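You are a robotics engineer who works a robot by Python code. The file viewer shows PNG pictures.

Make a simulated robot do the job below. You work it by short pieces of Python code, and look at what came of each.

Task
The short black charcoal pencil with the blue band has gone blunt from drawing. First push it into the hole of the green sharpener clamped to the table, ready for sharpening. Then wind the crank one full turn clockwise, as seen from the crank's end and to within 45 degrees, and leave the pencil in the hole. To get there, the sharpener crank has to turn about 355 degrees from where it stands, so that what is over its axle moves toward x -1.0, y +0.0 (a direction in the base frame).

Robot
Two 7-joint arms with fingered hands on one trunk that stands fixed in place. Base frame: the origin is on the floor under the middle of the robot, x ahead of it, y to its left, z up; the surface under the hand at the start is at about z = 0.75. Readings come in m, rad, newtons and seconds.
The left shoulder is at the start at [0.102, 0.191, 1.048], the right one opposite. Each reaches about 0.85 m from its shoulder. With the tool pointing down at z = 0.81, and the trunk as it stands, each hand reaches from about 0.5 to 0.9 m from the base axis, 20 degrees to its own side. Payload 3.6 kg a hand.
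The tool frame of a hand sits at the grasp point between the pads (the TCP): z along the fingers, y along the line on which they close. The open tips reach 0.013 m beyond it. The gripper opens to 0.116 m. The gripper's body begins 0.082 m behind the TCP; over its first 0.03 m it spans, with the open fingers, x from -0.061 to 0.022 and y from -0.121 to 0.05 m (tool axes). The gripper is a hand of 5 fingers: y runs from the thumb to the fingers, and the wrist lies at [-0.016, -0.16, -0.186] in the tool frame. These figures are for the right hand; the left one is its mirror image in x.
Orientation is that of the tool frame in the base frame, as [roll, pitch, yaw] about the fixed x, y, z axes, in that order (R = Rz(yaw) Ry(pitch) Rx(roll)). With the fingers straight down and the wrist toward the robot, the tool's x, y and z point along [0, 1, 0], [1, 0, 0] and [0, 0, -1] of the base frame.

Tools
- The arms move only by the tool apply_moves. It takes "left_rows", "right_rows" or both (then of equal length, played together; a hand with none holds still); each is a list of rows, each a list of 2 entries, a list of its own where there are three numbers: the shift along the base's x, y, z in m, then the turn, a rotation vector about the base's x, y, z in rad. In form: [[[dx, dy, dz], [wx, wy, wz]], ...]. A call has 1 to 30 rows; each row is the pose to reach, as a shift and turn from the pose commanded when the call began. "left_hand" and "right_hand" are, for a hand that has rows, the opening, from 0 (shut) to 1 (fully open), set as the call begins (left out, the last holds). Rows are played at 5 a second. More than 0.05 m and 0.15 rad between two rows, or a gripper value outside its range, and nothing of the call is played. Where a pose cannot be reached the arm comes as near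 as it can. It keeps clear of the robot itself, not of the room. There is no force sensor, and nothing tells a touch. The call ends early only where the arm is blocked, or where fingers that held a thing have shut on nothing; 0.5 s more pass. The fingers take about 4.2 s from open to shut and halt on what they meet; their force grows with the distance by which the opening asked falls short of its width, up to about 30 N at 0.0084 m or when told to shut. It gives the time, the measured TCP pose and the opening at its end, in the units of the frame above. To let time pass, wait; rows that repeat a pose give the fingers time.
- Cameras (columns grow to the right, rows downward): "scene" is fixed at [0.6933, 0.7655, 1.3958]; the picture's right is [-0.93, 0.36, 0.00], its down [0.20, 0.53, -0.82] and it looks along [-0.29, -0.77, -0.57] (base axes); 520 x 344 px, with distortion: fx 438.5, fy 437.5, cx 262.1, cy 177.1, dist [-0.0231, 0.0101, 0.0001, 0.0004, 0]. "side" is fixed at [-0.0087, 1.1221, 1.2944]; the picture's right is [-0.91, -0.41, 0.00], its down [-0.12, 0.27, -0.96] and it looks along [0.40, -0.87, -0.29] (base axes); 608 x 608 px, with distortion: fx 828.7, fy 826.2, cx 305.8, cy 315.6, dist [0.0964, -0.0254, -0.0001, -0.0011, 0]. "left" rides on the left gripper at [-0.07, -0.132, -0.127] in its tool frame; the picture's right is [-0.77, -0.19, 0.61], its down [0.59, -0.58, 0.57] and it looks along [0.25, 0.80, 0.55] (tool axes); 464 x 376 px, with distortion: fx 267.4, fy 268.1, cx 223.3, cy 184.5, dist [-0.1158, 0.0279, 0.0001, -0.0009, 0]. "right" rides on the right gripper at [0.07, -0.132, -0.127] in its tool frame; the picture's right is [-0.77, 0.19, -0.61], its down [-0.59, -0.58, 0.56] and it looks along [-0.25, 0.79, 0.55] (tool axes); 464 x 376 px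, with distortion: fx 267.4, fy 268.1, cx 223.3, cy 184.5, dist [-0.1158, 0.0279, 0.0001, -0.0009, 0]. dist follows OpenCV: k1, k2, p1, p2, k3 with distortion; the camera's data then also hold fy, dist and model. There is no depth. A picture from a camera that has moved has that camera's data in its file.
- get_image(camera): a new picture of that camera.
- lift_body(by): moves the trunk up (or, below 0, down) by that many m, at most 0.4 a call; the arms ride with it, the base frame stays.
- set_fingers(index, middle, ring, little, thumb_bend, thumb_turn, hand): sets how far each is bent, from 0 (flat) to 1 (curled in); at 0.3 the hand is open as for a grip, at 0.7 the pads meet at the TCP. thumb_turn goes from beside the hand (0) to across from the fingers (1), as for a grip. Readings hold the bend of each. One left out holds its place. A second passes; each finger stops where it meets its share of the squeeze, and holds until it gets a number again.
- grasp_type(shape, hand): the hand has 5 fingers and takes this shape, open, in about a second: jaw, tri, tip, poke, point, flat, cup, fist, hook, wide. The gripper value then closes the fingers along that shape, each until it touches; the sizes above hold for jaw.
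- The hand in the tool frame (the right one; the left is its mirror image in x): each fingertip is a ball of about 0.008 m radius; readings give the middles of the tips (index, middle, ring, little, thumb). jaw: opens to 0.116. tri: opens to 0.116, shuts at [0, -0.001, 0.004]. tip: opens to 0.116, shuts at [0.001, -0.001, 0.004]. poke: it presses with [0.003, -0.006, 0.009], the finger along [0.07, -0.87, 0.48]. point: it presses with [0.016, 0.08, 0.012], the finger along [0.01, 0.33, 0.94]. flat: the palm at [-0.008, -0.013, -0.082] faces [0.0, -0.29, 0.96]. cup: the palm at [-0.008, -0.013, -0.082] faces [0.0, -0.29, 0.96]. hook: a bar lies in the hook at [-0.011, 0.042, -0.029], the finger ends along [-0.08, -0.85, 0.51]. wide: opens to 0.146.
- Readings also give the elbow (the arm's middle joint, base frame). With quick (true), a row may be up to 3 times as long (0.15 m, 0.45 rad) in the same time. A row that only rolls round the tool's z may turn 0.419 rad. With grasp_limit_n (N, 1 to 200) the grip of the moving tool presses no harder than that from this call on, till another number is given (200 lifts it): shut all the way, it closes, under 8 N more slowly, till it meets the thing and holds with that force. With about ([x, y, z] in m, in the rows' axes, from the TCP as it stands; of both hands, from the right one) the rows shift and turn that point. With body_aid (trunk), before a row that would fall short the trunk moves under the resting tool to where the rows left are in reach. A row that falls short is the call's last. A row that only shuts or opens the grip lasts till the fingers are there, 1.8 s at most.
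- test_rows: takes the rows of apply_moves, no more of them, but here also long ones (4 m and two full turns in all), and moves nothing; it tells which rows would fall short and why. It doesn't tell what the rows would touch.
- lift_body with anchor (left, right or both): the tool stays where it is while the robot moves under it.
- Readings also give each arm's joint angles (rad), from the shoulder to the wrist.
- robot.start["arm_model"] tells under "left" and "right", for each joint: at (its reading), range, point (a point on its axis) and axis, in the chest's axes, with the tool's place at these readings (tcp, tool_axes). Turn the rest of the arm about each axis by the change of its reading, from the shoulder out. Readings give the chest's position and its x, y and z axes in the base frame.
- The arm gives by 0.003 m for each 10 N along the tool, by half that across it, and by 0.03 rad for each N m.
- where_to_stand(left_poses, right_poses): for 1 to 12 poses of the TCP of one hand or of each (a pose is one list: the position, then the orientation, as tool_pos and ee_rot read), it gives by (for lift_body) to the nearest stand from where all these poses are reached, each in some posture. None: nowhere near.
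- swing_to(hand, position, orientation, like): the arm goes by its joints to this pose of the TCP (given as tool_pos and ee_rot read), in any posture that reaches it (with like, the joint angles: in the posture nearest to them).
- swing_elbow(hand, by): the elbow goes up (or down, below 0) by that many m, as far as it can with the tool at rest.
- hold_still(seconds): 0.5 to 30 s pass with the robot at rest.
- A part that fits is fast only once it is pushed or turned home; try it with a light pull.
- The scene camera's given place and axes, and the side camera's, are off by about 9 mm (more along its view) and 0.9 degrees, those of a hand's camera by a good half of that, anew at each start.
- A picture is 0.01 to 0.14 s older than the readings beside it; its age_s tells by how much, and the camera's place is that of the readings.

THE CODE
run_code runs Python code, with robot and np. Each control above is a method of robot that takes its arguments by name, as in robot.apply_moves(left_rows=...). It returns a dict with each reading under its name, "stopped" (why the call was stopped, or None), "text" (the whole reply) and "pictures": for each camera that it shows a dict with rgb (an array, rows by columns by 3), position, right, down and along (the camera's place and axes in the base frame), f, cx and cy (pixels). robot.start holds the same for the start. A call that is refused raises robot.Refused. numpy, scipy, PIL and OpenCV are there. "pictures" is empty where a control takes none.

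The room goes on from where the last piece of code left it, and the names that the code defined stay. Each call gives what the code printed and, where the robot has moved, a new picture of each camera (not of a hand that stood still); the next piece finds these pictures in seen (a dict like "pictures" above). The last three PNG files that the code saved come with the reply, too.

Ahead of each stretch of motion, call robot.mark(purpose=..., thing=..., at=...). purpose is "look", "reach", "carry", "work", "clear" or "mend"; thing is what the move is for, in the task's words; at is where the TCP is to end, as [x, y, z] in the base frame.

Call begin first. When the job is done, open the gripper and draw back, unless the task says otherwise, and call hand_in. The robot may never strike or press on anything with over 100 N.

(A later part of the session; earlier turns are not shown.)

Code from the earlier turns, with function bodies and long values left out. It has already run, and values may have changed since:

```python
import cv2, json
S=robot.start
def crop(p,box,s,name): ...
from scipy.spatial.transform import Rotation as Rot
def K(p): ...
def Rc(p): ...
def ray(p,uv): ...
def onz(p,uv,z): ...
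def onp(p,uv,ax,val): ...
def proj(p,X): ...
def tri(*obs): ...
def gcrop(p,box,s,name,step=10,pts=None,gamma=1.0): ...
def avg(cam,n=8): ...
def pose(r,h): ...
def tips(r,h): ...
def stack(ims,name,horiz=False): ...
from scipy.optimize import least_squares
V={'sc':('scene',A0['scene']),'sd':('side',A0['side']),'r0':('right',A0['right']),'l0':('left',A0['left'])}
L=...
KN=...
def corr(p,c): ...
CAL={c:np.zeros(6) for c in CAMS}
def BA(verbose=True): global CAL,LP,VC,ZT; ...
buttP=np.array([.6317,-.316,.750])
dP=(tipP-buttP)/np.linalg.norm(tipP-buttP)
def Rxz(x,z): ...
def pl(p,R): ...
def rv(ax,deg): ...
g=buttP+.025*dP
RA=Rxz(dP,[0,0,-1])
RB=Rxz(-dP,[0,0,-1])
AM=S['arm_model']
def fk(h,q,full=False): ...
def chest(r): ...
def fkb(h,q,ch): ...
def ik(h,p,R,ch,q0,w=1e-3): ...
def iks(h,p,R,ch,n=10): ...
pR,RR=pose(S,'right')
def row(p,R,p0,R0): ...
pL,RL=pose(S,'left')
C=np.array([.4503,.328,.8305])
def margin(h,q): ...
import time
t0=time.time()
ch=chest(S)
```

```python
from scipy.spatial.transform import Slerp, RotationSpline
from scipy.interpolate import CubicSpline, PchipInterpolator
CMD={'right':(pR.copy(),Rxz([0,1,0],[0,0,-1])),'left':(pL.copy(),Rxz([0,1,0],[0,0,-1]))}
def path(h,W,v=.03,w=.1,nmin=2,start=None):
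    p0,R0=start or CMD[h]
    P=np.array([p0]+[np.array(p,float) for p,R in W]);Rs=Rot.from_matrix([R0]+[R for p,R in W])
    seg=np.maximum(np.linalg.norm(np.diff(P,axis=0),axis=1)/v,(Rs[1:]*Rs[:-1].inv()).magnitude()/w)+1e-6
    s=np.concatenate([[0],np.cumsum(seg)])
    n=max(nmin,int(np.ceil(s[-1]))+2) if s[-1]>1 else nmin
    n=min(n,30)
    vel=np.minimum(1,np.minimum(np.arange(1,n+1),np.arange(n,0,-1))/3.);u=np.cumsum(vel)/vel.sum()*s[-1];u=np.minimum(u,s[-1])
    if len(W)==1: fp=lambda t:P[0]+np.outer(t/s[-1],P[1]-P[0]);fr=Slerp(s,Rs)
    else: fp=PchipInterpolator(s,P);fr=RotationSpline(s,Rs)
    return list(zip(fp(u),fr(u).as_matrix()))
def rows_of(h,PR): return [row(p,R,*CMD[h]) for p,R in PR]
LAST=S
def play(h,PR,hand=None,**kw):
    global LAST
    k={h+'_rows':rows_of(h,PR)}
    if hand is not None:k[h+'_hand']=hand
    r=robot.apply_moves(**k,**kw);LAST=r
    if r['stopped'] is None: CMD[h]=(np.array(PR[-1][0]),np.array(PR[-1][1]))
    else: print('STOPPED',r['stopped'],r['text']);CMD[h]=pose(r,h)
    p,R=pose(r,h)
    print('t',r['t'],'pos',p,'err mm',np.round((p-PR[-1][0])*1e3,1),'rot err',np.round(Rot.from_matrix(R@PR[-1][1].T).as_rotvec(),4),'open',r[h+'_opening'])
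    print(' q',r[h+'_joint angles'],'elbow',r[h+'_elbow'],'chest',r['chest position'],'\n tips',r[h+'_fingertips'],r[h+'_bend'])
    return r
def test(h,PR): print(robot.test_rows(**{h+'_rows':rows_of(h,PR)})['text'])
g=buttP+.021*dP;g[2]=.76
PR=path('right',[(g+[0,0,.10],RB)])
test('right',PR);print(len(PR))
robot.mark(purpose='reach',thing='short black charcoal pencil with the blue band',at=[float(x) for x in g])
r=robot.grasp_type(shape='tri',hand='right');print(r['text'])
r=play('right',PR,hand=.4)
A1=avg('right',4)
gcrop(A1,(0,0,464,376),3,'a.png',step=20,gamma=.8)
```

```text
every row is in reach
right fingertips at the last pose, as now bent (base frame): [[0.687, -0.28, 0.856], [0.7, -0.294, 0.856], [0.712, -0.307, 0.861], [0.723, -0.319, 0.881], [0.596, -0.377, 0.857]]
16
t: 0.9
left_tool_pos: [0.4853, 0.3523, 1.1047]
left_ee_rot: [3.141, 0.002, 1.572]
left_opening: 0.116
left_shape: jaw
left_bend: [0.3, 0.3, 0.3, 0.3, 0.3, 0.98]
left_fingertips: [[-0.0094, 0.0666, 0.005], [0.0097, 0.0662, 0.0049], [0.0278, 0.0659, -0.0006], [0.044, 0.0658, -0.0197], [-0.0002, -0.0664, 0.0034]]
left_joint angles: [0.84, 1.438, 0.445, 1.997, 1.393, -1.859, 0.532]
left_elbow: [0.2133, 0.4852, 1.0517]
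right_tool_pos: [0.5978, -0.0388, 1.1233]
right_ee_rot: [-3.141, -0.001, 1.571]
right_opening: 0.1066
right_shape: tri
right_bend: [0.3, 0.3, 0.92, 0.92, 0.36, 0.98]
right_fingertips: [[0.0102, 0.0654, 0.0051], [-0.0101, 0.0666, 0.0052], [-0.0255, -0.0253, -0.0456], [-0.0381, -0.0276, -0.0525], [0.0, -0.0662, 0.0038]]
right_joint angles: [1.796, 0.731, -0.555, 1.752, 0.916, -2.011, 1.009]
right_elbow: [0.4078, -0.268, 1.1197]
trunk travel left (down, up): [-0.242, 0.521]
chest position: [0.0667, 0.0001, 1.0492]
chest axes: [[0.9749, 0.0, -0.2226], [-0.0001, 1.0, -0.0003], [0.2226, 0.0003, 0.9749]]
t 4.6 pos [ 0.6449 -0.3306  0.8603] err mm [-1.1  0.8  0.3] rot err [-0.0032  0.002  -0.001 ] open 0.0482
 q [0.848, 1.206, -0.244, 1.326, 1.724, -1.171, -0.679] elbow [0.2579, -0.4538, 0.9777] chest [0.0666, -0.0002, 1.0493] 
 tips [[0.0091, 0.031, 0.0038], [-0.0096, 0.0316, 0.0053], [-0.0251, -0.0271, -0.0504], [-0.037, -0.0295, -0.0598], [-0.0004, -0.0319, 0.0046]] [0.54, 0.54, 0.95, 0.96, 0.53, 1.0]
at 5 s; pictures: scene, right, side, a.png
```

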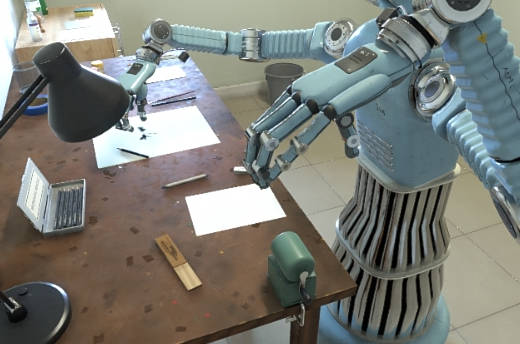

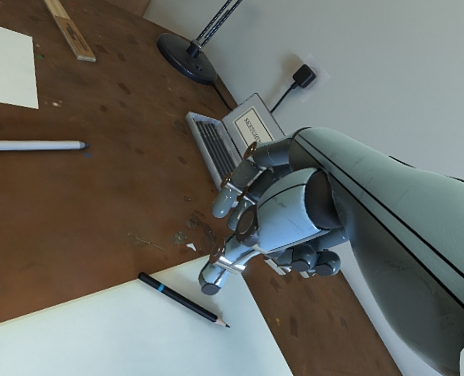

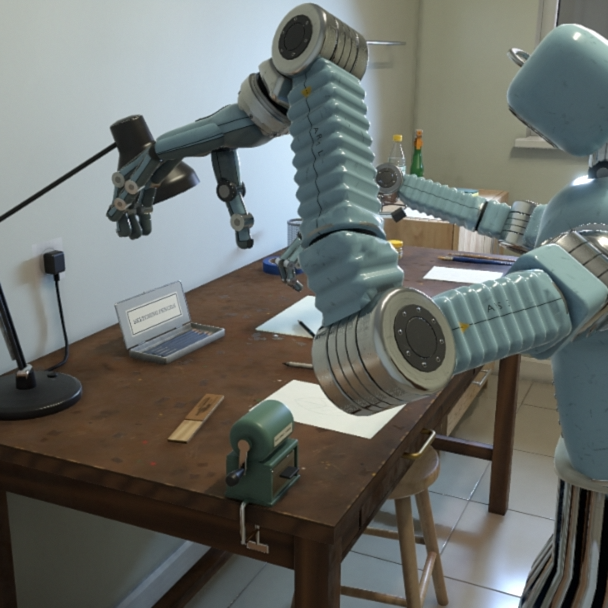

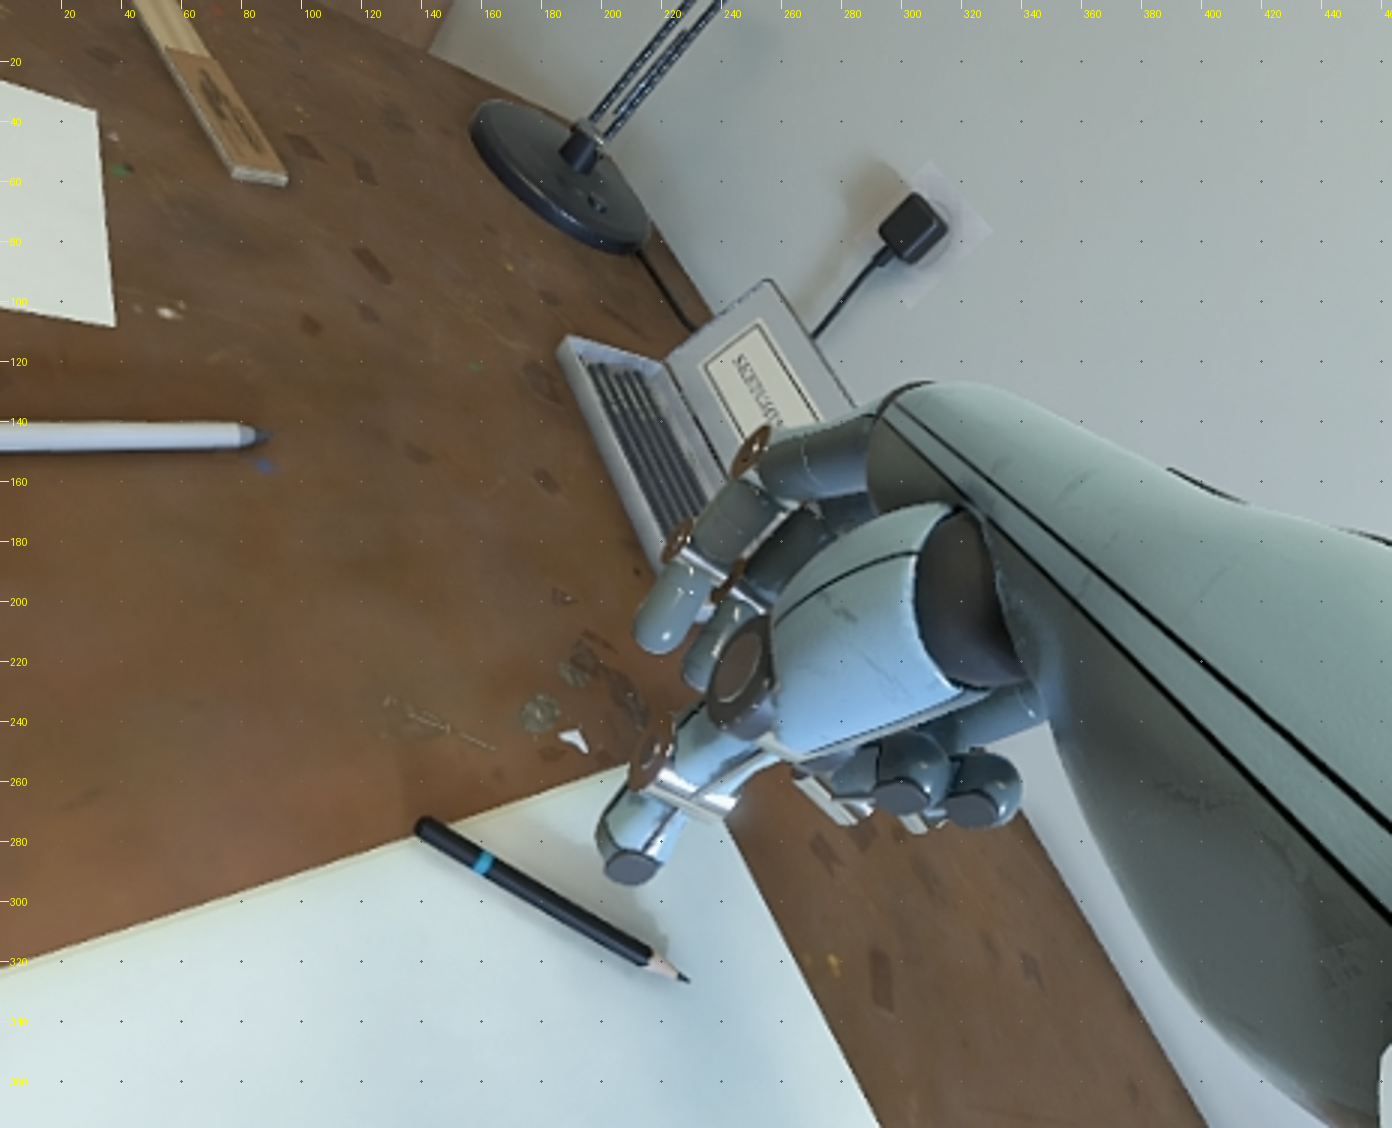

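```python
c1=corr(A1,CAL['right'])
pts=proj(c1,np.array(list(LP.values())))
gcrop(A1,(120,225,260,340),10,'a.png',pts=pts)
gcrop(A1,(20,0,180,170),7,'b.png',pts=pts,gamma=.7)
gcrop(A1,(180,85,290,175),8,'c.png',pts=pts,gamma=.7)
print({n:np.round(p,1).tolist() for n,p in zip(LP,pts)})
```

```text
{'pA': [37.7, 111.5], 'pB': [31.5, 39.4], 'pC': [-508.6, -185.6], 'wd': [54.6, 106.5], 'wb': [190.9, 248.2], 'bP1': [227.0, 250.1], 'bP2': [339.4, 468.2], 'y1': [169.2, 90.3], 'y2': [99.2, 37.9], 'r1': [71.5, 5.1], 'r2': [39.7, -19.9], 's1': [56.4, -0.3], 's2': [39.0, -5.6], 's3': [95.2, 61.4], 's4': [77.5, 58.0], 'lb1': [252.0, 109.3], 'lb2': [233.8, 123.5], 'lb3': [289.5, 169.7], 'lb4': [268.1, 184.4], 'tc': [-817.4, -586.4], 'ptip': [228.0, 329.9], 'hub': [-180.7, -258.2], 'knob': [-144.2, -189.8], 'fp': [42629559.0, 200632815.8]}
at 5 s; pictures: a.png, b.png, c.png
```

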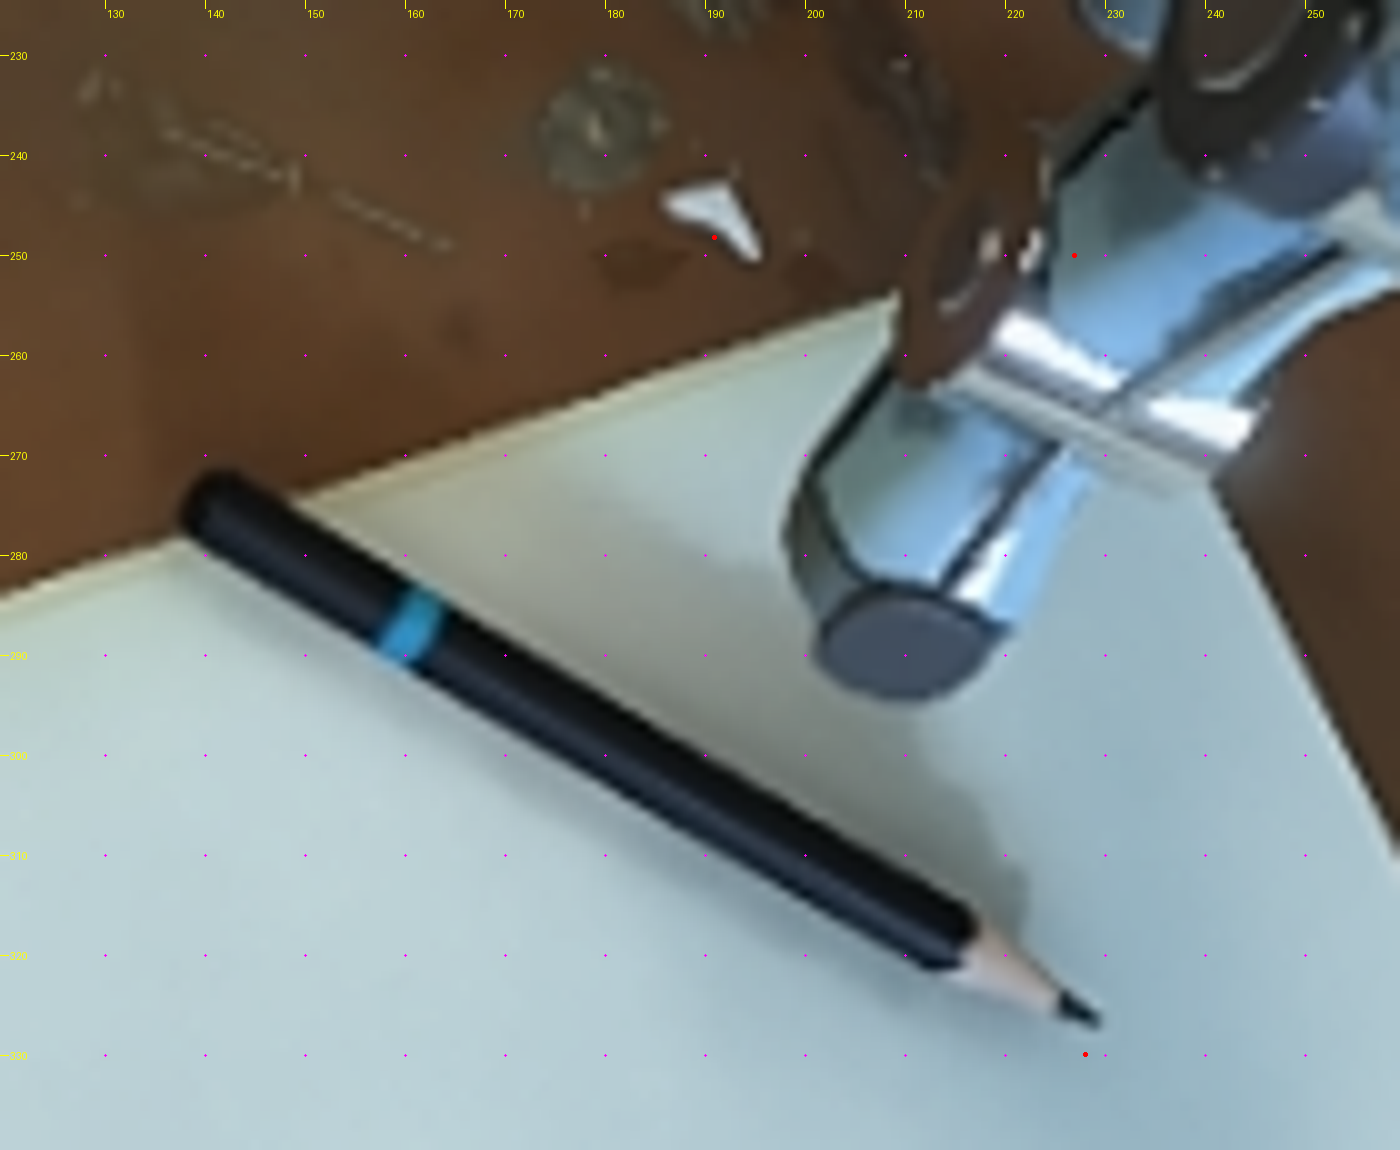

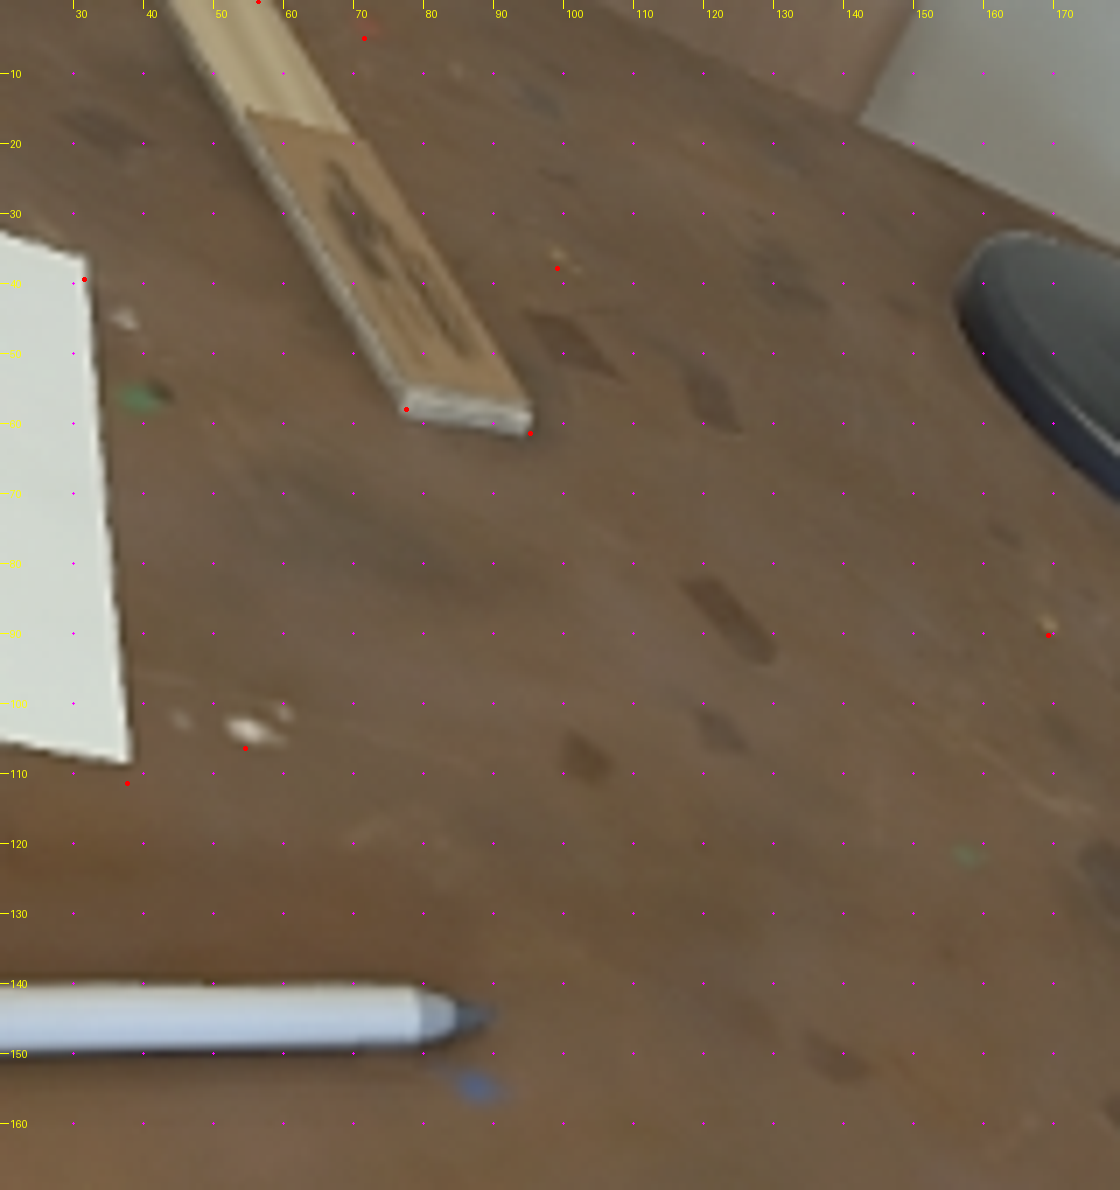

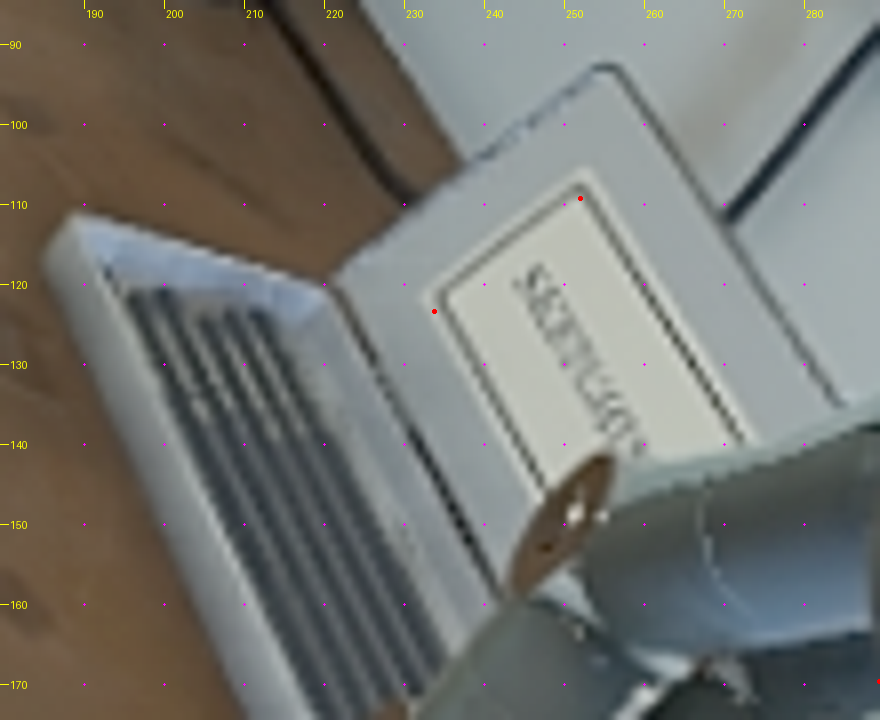

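```python
V['r1']=('right',A1);R1=r
for n,uv in dict(pA=(38.2,108.5),pB=(31.7,36.7),wd=(54.6,103.7),wb=(191,245.6),y1=(169.2,88.8),y2=(99.1,36.1),s3=(95.3,57.8),s4=(77.4,55),lb1=(252.1,107.8),lb2=(234.3,121.8),ptip=(229.6,326.8)).items(): L[n][1]['r1']=uv
L['bl']=(1,dict(r0=(151.3,359.3),r1=(87.6,154.8)))
L['g1']=(1,dict(r0=(143.8,279),r1=(157.8,121.9),sc=(113.3,215.6)))
L['g2']=(1,dict(r0=(53.8,332),r1=(39.3,56.6),sc=(188.7,224.2)))
L['w2']=(1,dict(r0=(38.5,323.5),r1=(37.3,45.1),sc=(191.7,231.4)))
L['pbutt']=(0,dict(r1=(140.5,274.6),sc=(148.3,156.7)))
L['pcone']=(0,dict(r1=(214.5,318.3),r0=(247.8,362.6),sc=(120.5,149)))
t1=tips(R1,'right')
KN.append(('r1',t1[0],(219.5,208.5)))
BA()
gcrop(A1,(180,170,280,310),8,'a.png',pts=proj(VC['r1'],t1),gamma=.7)
for z in (ZT+.004,ZT+.005):
    a=onz(VC['r1'],(140.5,274.6),z);b=onz(VC['r1'],(229.6,326.8),z);print(a,b,np.linalg.norm(a-b),np.degrees(np.arctan2(*(b-a)[1::-1])))
```

```text
ZT 0.7494655758573867 0.001148027218284494 cost 23.865179037280186
scene [-0.0048 -0.0037 -0.006  -0.0018 -0.0048  0.0062]
side [ 0.001  -0.0037  0.0154 -0.0112 -0.0059 -0.0106]
right [-0.001  -0.004  -0.0024  0.0001  0.0021 -0.001 ]
left [ 0.0011  0.0002  0.0054 -0.0003  0.0028  0.0024]
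pA [ 0.5773 -0.0997  0.7497] [0.0012 0.0012 0.0012] {'sc': (0.1, 0.4), 'sd': (0.1, 0.1), 'r0': (0.1, -0.1), 'r1': (-0.0, 0.1)}
pB [0.5852 0.0479 0.7495] [0.0012 0.0012 0.0012] {'sc': (-0.0, -0.1), 'r0': (-0.2, -0.0), 'r1': (0.0, 0.1)}
pC [0.3745 0.0587 0.7494] [0.0014 0.0019 0.0012] {'sc': (0.0, 0.2), 'sd': (0.0, -0.2)}
wd [ 0.5973 -0.0866  0.7495] [0.0012 0.0012 0.0012] {'sc': (0.2, 0.2), 'sd': (-0.1, -0.1), 'r0': (-0.1, 0.3), 'r1': (0.2, 0.0)}
wb [ 0.7111 -0.2966  0.7495] [0.0013 0.0012 0.0012] {'sc': (0.2, 0.1), 'sd': (0.1, 0.1), 'r0': (-0.1, -0.0), 'r1': (0.2, -0.0)}
bP1 [ 0.7679 -0.3122  0.7494] [0.0017 0.0026 0.0013] {'sc': (0.1, -0.1), 'sd': (-0.1, -0.1)}
bP2 [ 0.7752 -0.5863  0.7495] [0.002  0.0031 0.0013] {'sd': (0.0, 0.0), 'r0': (0.0, -0.1)}
y1 [0.8161 0.0139 0.7493] [0.0013 0.0012 0.0012] {'sc': (-0.1, 0.1), 'sd': (0.1, -0.0), 'r0': (-0.1, 0.0), 'l0': (0.1, -0.1), 'r1': (0.2, -0.3)}
y2 [0.7012 0.1198 0.7494] [0.0012 0.0011 0.0012] {'sc': (-0.3, 0.0), 'sd': (-0.1, -0.1), 'r0': (-0.1, 0.2), 'l0': (0.2, 0.2), 'r1': (0.1, -0.2)}
r1 [0.6666 0.2096 0.7495] [0.0012 0.0013 0.0012] {'sc': (-0.1, 0.3), 'sd': (0.0, -0.2), 'l0': (0.2, 0.1)}
r2 [0.6176 0.2598 0.7496] [0.0012 0.0013 0.0012] {'sc': (0.0, 0.4), 'sd': (-0.0, -0.1), 'l0': (0.3, -0.0)}
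s1 [0.6367 0.1958 0.754 ] [0.0013 0.0014 0.0015] {'sc': (-0.2, 0.0), 'sd': (0.0, -0.1), 'l0': (0.0, 0.3)}
s2 [0.6082 0.1892 0.7539] [0.0012 0.0014 0.0015] {'sc': (0.1, 0.2), 'sd': (0.2, 0.0), 'l0': (-0.2, -0.3)}
s3 [0.672  0.0304 0.7555] [0.0012 0.0012 0.0013] {'sc': (0.0, -0.3), 'sd': (0.4, -0.0), 'r0': (-0.6, -0.1), 'l0': (-0.5, -0.4), 'r1': (-0.1, 0.5)}
s4 [0.6434 0.0244 0.7555] [0.0011 0.0012 0.0013] {'sc': (0.2, -0.1), 'sd': (0.1, -0.1), 'r0': (-0.3, -0.1), 'r1': (0.2, 0.2)}
lb1 [ 0.9152 -0.0911  0.828 ] [0.0014 0.0013 0.0014] {'sd': (-0.2, 0.4), 'r0': (0.0, -0.1), 'l0': (0.2, 0.1), 'sc': (0.0, -0.5), 'r1': (0.1, -0.1)}
lb2 [ 0.9041 -0.0902  0.7853] [0.0014 0.0013 0.0014] {'sd': (0.1, -0.3), 'r0': (0.2, 0.0), 'l0': (-0.1, 0.2), 'sc': (-0.2, 0.1), 'r1': (-0.3, 0.0)}
lb3 [ 0.9033 -0.2342  0.8298] [0.002  0.0025 0.0018] {'sd': (-0.3, 0.3), 'r0': (0.4, -0.1), 'sc': (0.4, -0.1)}
lb4 [ 0.8919 -0.2342  0.7874] [0.0023 0.0025 0.0021] {'sd': (-0.1, -0.1), 'r0': (-0.0, 0.2)}
tc [0.3308 0.2971 0.7494] [0.0015 0.0017 0.0012] {'sc': (0.1, 0.1), 'sd': (-0.0, -0.1)}
ptip [ 0.7101 -0.3964  0.753 ] [0.0016 0.0013 0.0016] {'sc': (-0.1, -0.1), 'r0': (0.2, -0.2), 'sd': (-0.2, -0.2), 'r1': (-0.4, 0.1)}
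hub [0.451  0.3039 0.8329] [0.0013 0.0013 0.0012] {'sc': (-0.2, -0.4), 'sd': (-0.6, 0.1), 'l0': (0.2, 0.3)}
knob [0.4533 0.3274 0.7965] [0.0013 0.0014 0.0014] {'sc': (0.1, -0.5), 'sd': (0.3, 0.4), 'l0': (-0.4, -0.3)}
fp [ 0.5784 -0.852   0.7496] [0.0027 0.006  0.0013] {'sc': (-0.4, -0.1), 'sd': (0.2, 0.6)}
bl [ 0.6207 -0.1645  0.7494] [0.0012 0.0012 0.0012] {'r0': (0.1, 0.1), 'r1': (0.0, -0.1)}
g1 [ 0.7482 -0.0886  0.7495] [0.0013 0.0012 0.0012] {'r0': (0.1, 0.1), 'r1': (-0.1, -0.0), 'sc': (-0.2, 0.1)}
g2 [0.5904 0.0045 0.7494] [0.0012 0.0012 0.0012] {'r0': (0.1, -0.1), 'r1': (0.0, -0.1), 'sc': (0.2, -0.1)}
w2 [0.5905 0.031  0.7495] [0.0012 0.0012 0.0012] {'r0': (0.0, 0.0), 'r1': (-0.1, -0.0), 'sc': (-0.1, 0.0)}
pbutt [ 0.6333 -0.3137  0.7535] [0.0015 0.0012 0.0019] {'r1': (-0.2, 0.0), 'sc': (-0.7, -0.2)}
pcone [ 0.6965 -0.3812  0.753 ] [0.0017 0.0013 0.0019] {'r1': (0.2, -0.0), 'r0': (0.0, -0.1), 'sc': (1.3, 0.3)}
[array([ 0.8, -0.3]), array([-0.7,  0. ]), array([-0.6, -0.4]), array([0.3, 0.2]), array([-0.1,  0.8]), array([0. , 0.4]), array([-0.5, -0.4]), array([-0.2,  0.4]), array([ 0.3, -0.8])]
[ 0.6335 -0.3137  0.7535] [ 0.7102 -0.3965  0.7535] 0.1128699156969159 -47.190863542475874
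[ 0.6329 -0.3139  0.7545] [ 0.7093 -0.3964  0.7545] 0.11239344599706191 -47.190863542475846
at 5 s; pictures: a.png
```

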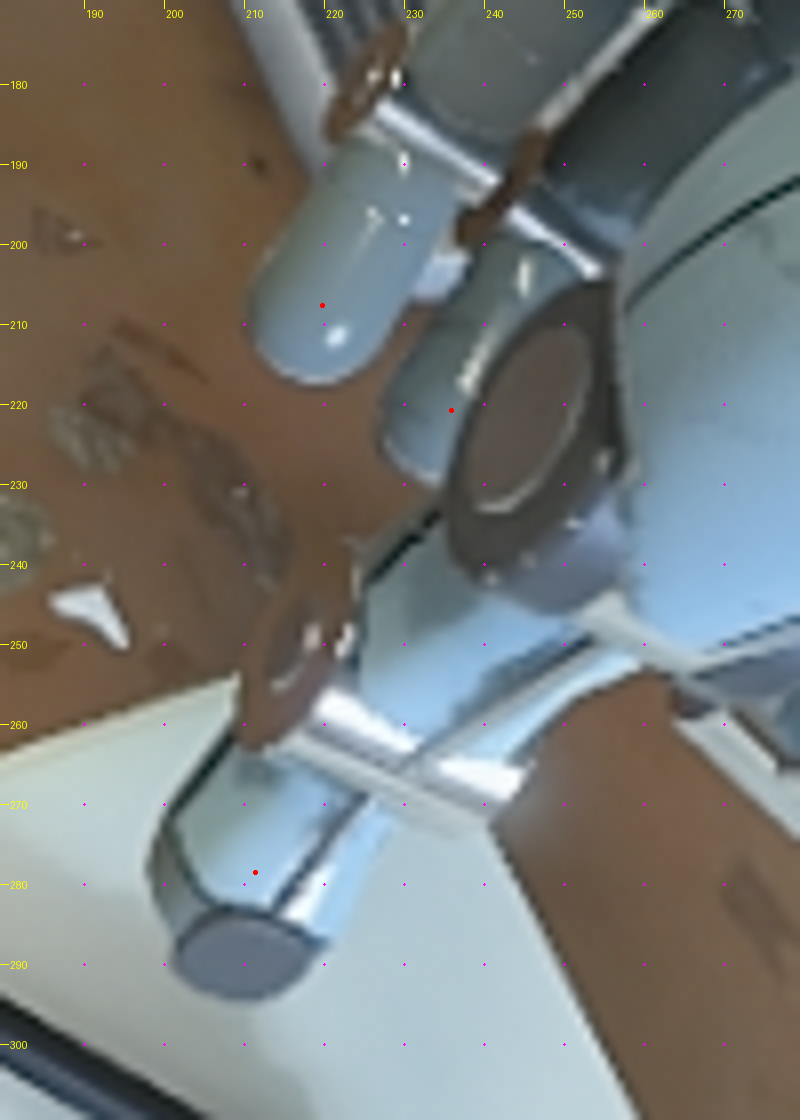

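```python
buttP=np.array([.6333,-.3138,.754]);tipP=np.array([.7099,-.3964,.754]);dP=(tipP-buttP)/np.linalg.norm(tipP-buttP)
RB=Rxz(-dP,[0,0,-1]);g=buttP+.020*dP;g[2]=.7645
robot.mark(purpose='reach',thing='short black charcoal pencil with the blue band',at=[float(x) for x in g])
r=play('right',path('right',[(g+[.0006,-.0004,0],RB)],v=.02),hand=.24)
A2=avg('right',4);R2=r
c=corr(A2,CAL['right'])
pts=proj(c,np.array(list(LP.values())))
gcrop(A2,(170,170,340,320),8,'a.png',pts=np.vstack([pts,proj(c,tips(r,'right'))]),gamma=.8)
gcrop(A2,(0,0,320,220),4.4,'b.png',pts=pts,gamma=.7)
print({n:np.round(p,1).tolist() for n,p in zip(LP,pts) if 0<p[0]<464 and 0<p[1]<376})
```

```text
t 6.4 pos [ 0.6475 -0.3303  0.7655] err mm [ 0.  -1.4  1. ] rot err [-0.0011  0.0012  0.0005] open 0.0281
 q [0.737, 1.084, -0.255, 1.258, 1.682, -1.058, -0.819] elbow [0.2521, -0.443, 0.9317] chest [0.0667, -0.0002, 1.0493] 
 tips [[0.009, 0.0222, 0.0045], [-0.0102, 0.0215, 0.0042], [-0.0259, -0.0264, -0.0505], [-0.037, -0.0295, -0.0598], [0.0006, -0.0229, 0.0038]] [0.6, 0.61, 0.95, 0.96, 0.6, 1.0]
{'pA': [60.1, 36.2], 'wd': [78.8, 35.7], 'wb': [243.0, 204.1], 'bP1': [279.4, 212.0], 'y1': [196.6, 48.3], 's3': [119.5, 3.6], 'lb1': [288.4, 69.2], 'lb2': [267.7, 85.3], 'lb3': [336.3, 129.6], 'lb4': [311.5, 146.9], 'ptip': [297.4, 299.2], 'bl': [119.5, 91.4], 'g1': [190.0, 75.3], 'pbutt': [194.0, 228.8], 'pcone': [281.2, 288.1]}
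at 6 s; pictures: scene, right, side, a.png, b.png
```

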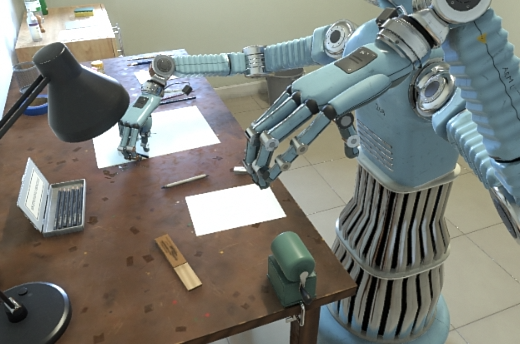

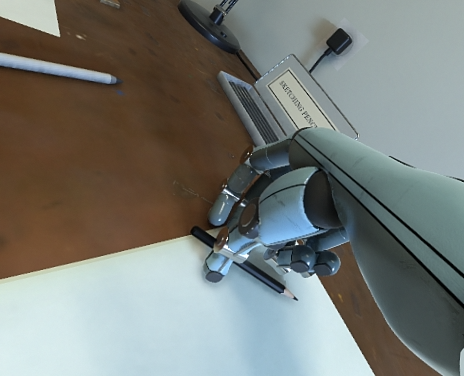

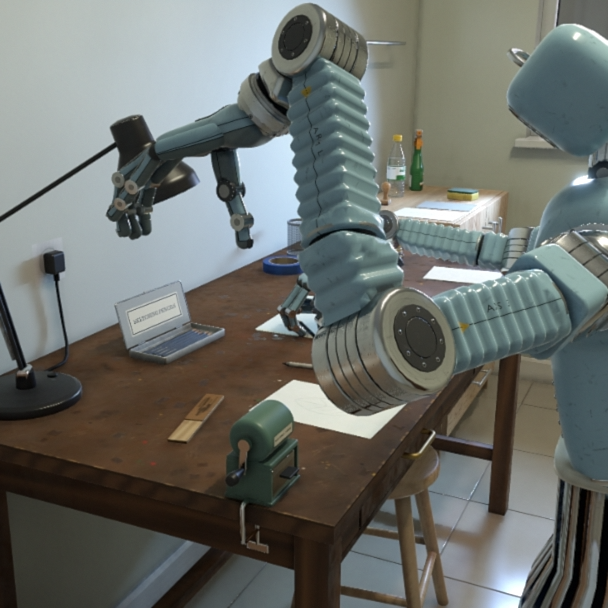

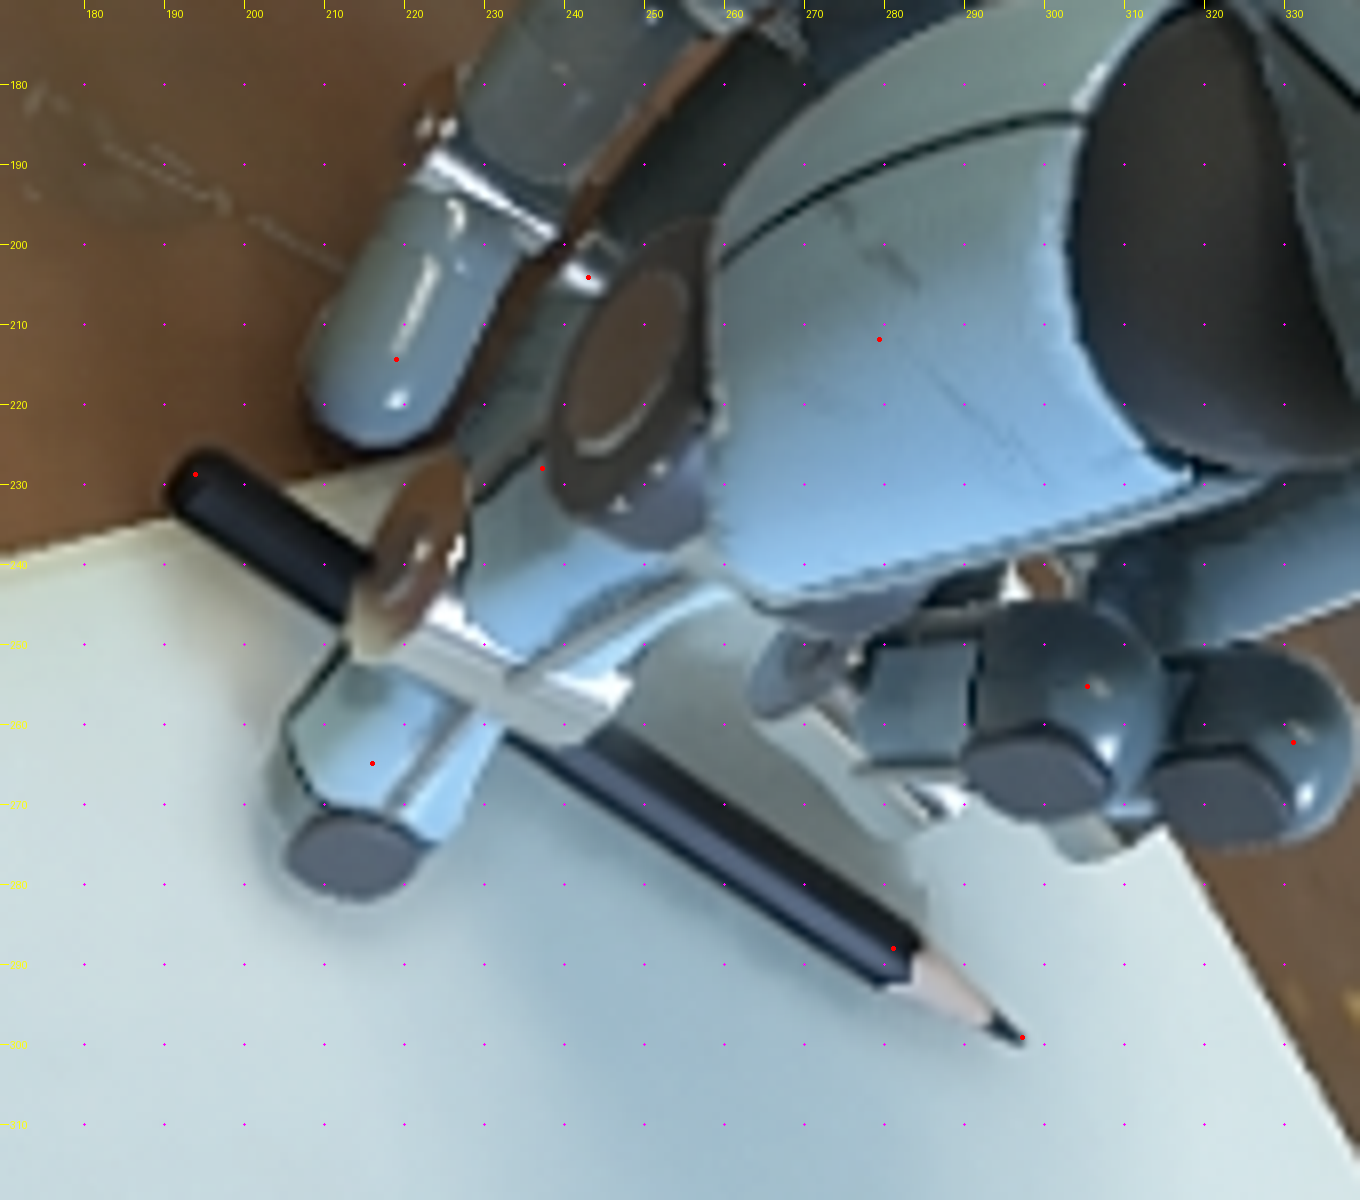

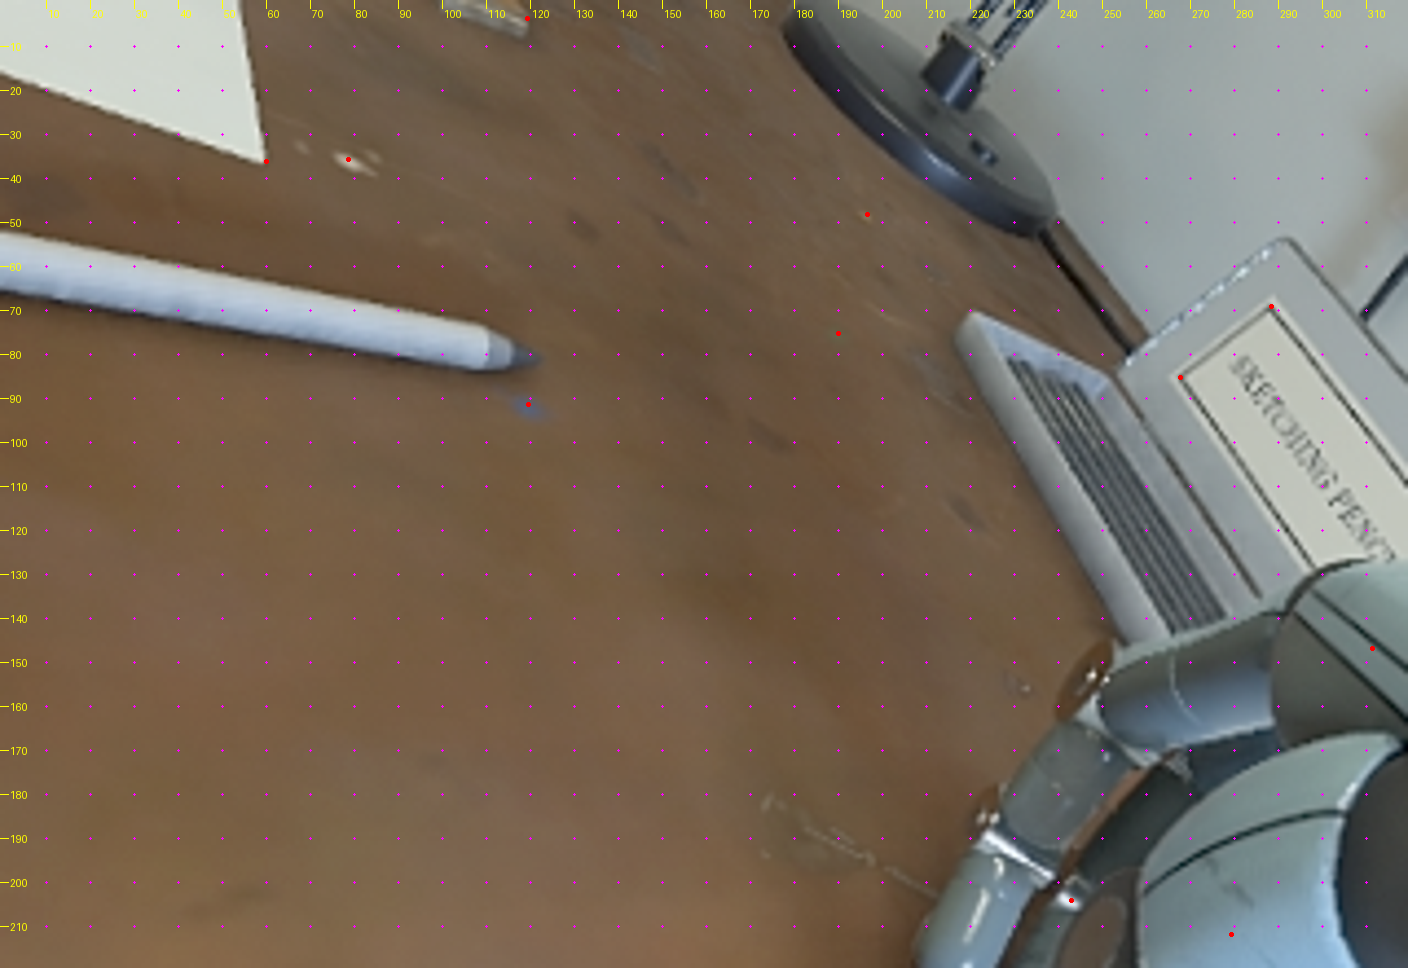

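```python
V['r2']=('right',A2)
for n,uv in dict(pA=(60,36.8),wd=(78.8,36.3),bl=(119.5,91.9),y1=(196.6,48.4),lb1=(288.3,69.6),lb2=(267.8,85.3),ptip=(297.3,299.8),pbutt=(193.6,229.2),pcone=(281.6,289.5)).items(): L[n][1]['r2']=uv
L['sc1']=(1,dict(r1=(128.5,233),r2=(174,181.5)))
L['sc2']=(1,dict(r1=(149,242.3),r2=(197.3,194.6)))
BA(False)
p,R=pose(R2,'right')
for n in('ptip','pcone','pbutt'): print(n,LP[n],(LP[n]-p)@R)
print(tips(R2,'right'))
```

```text
ZT 0.7493166476926437 0.0010993281878649128 cost 25.367835177747835
scene [-0.0048 -0.0035 -0.0063 -0.0017 -0.0047  0.0061]
side [ 0.0012 -0.0037  0.0148 -0.0112 -0.006  -0.0106]
right [-0.0008 -0.0043 -0.0025 -0.0003  0.0017 -0.0011]
left [ 0.0011  0.0003  0.0053 -0.0005  0.0027  0.0024]
ptip [ 0.7101 -0.3966  0.7529] [-0.0912  0.0008  0.0126]
pcone [ 0.6968 -0.3819  0.7527] [-0.0714  0.0011  0.0128]
pbutt [ 0.6332 -0.3136  0.7534] [0.022  0.0009 0.0121]
[[ 0.6576 -0.3086  0.761 ]
 [ 0.6702 -0.3232  0.7613]
 [ 0.6458 -0.3672  0.816 ]
 [ 0.6511 -0.3774  0.8253]
 [ 0.6303 -0.3454  0.7617]]
at 6 s; pictures: none, as the robot has not moved
```

```python
g2=CMD['right'][0]+RB[:,1]*.001+[0,0,-.004]
robot.mark(purpose='reach',thing='short black charcoal pencil with the blue band',at=[float(x) for x in g2])
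r=play('right',[(g2,RB)]*6,hand=0,grasp_limit_n=15)
A3=avg('right',3);R3=r
c=corr(A3,CAL['right'])
gcrop(A3,(170,170,340,320),8,'a.png',pts=np.vstack([proj(c,np.array([LP[n] for n in('ptip','pcone','pbutt','sc1','sc2')])),proj(c,tips(r,'right'))]),gamma=.8)
print(tips(r,'right'))
```

```text
t 8.0 pos [ 0.6471 -0.3293  0.7639] err mm [-1.1 -1.1  3.4] rot err [-0.0018  0.0005  0.0005] open 0.0017
 q [0.738, 1.08, -0.258, 1.257, 1.679, -1.054, -0.819] elbow [0.2511, -0.4389, 0.9343] chest [0.0663, 0.0001, 1.0493] 
 tips [[0.0104, 0.0036, 0.0055], [-0.0101, 0.0033, 0.0049], [-0.0259, -0.0264, -0.0505], [-0.037, -0.0295, -0.0598], [0.0001, -0.0149, 0.0048]] [0.71, 0.71, 0.95, 0.96, 0.65, 1.0]
[[ 0.6427 -0.3192  0.7584]
 [ 0.6564 -0.3345  0.759 ]
 [ 0.6454 -0.3662  0.8145]
 [ 0.6507 -0.3764  0.8238]
 [ 0.6361 -0.3394  0.7591]]
at 8 s; pictures: scene, right, side, a.png
```

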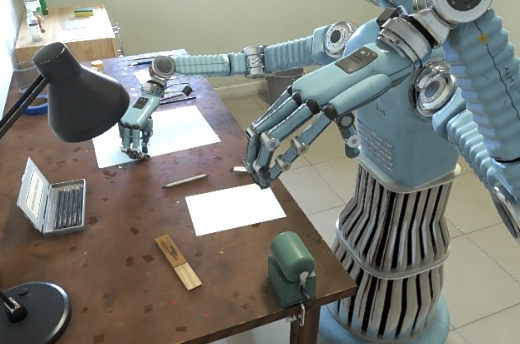

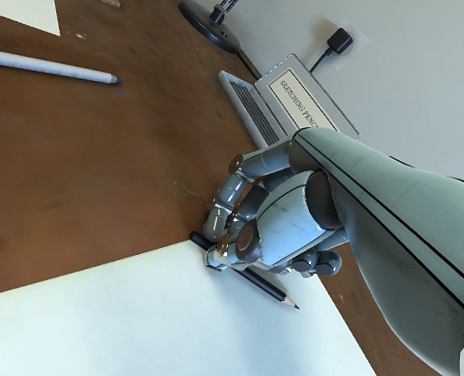

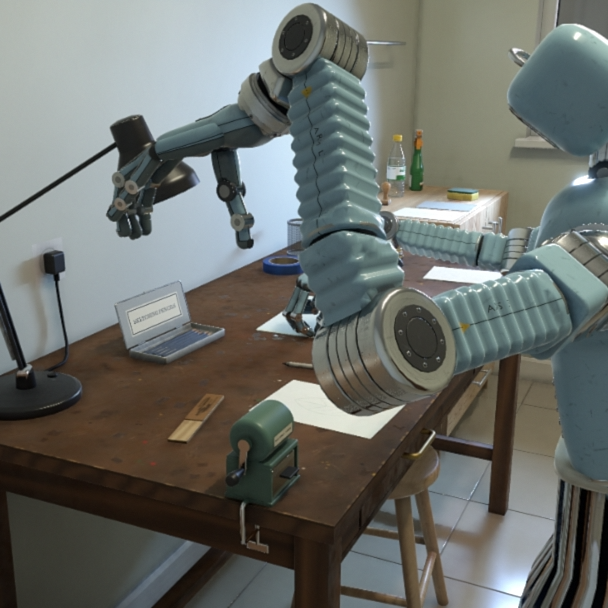

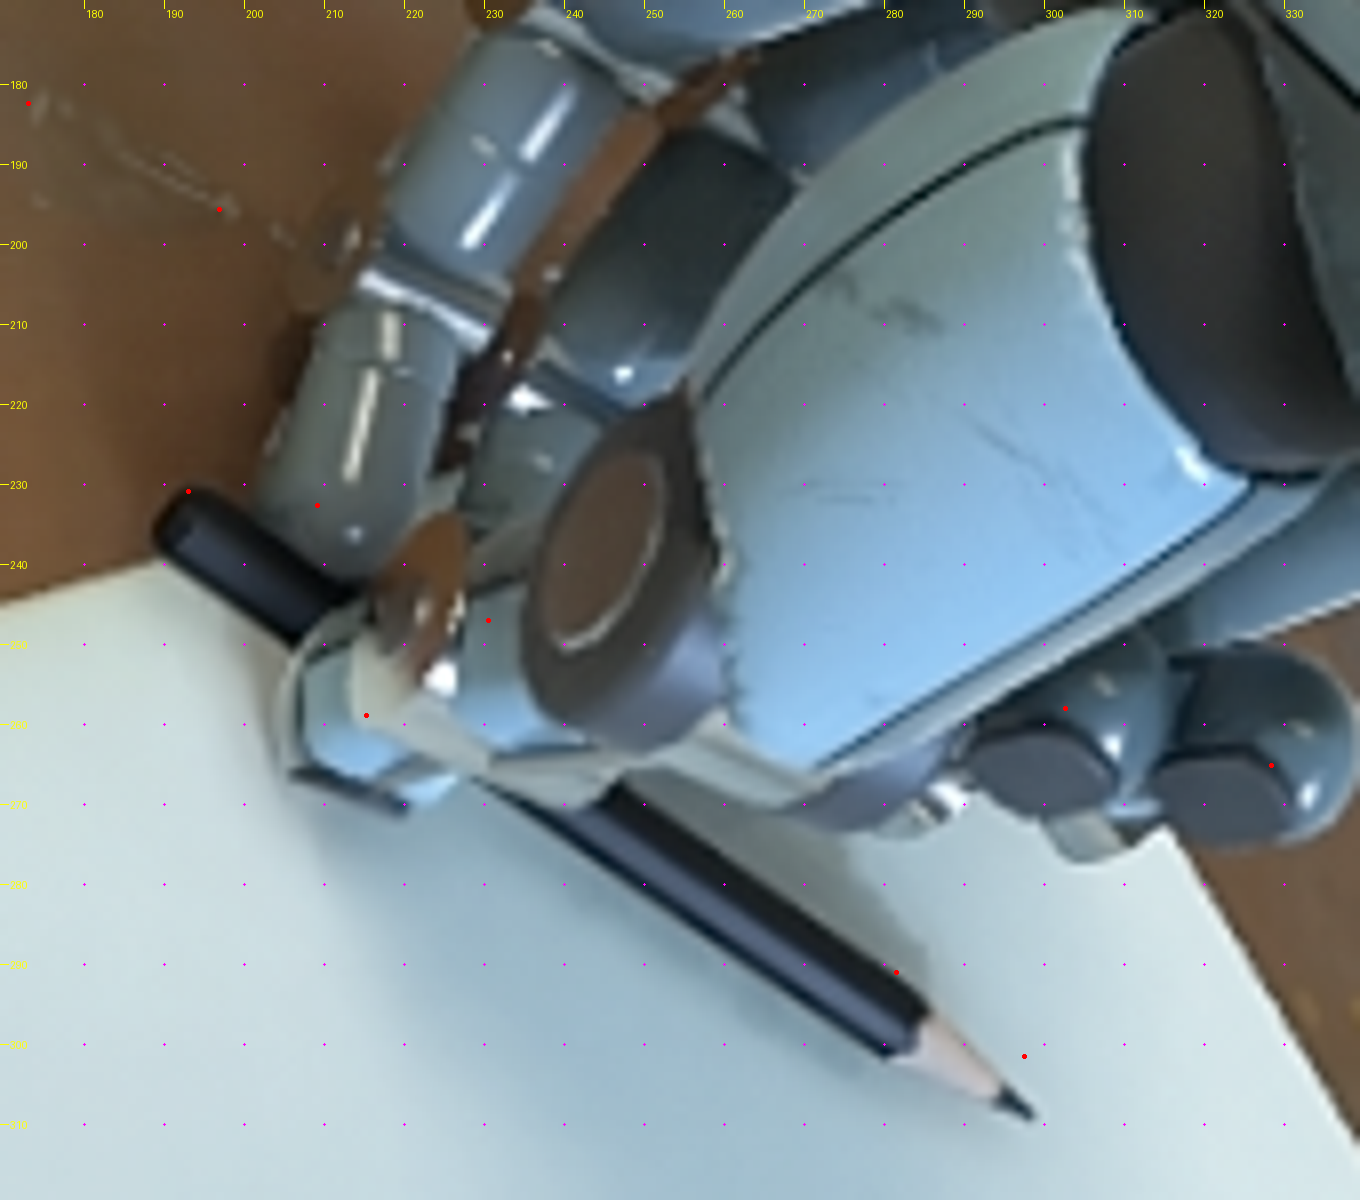

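```python
up=CMD['right'][0]+[0,0,.035]
robot.mark(purpose='carry',thing='short black charcoal pencil with the blue band',at=[.451,.07,.835])
r=play('right',path('right',[(up,RB)],v=.01))
A4=avg('right',3);R4=r
c=corr(A4,CAL['right'])
gcrop(A4,(170,170,340,320),8,'a.png',pts=proj(c,tips(r,'right')),gamma=.8)
s4=avg('scene',4);d4=avg('side',4)
stack([gcrop(s4,(95,115,175,170),12,'b.png'),gcrop(d4,(260,280,340,340),12,'b.png',gamma=.7)],'b.png')
```

```text
t 9.7 pos [ 0.648  -0.329   0.7964] err mm [-0.2 -0.8  0.9] rot err [-0.0032  0.002   0.0005] open 0.0063
 q [0.771, 1.138, -0.271, 1.297, 1.705, -1.079, -0.761] elbow [0.2518, -0.4461, 0.9483] chest [0.0666, -0.0002, 1.0494] 
 tips [[0.0096, 0.0034, 0.0046], [-0.0092, 0.0027, 0.0041], [-0.0257, -0.0271, -0.0567], [-0.0372, -0.0296, -0.0638], [0.0005, -0.0123, 0.0029]] [0.71, 0.71, 0.97, 0.98, 0.64, 1.0]
at 10 s; pictures: scene, right, side, a.png, b.png
```

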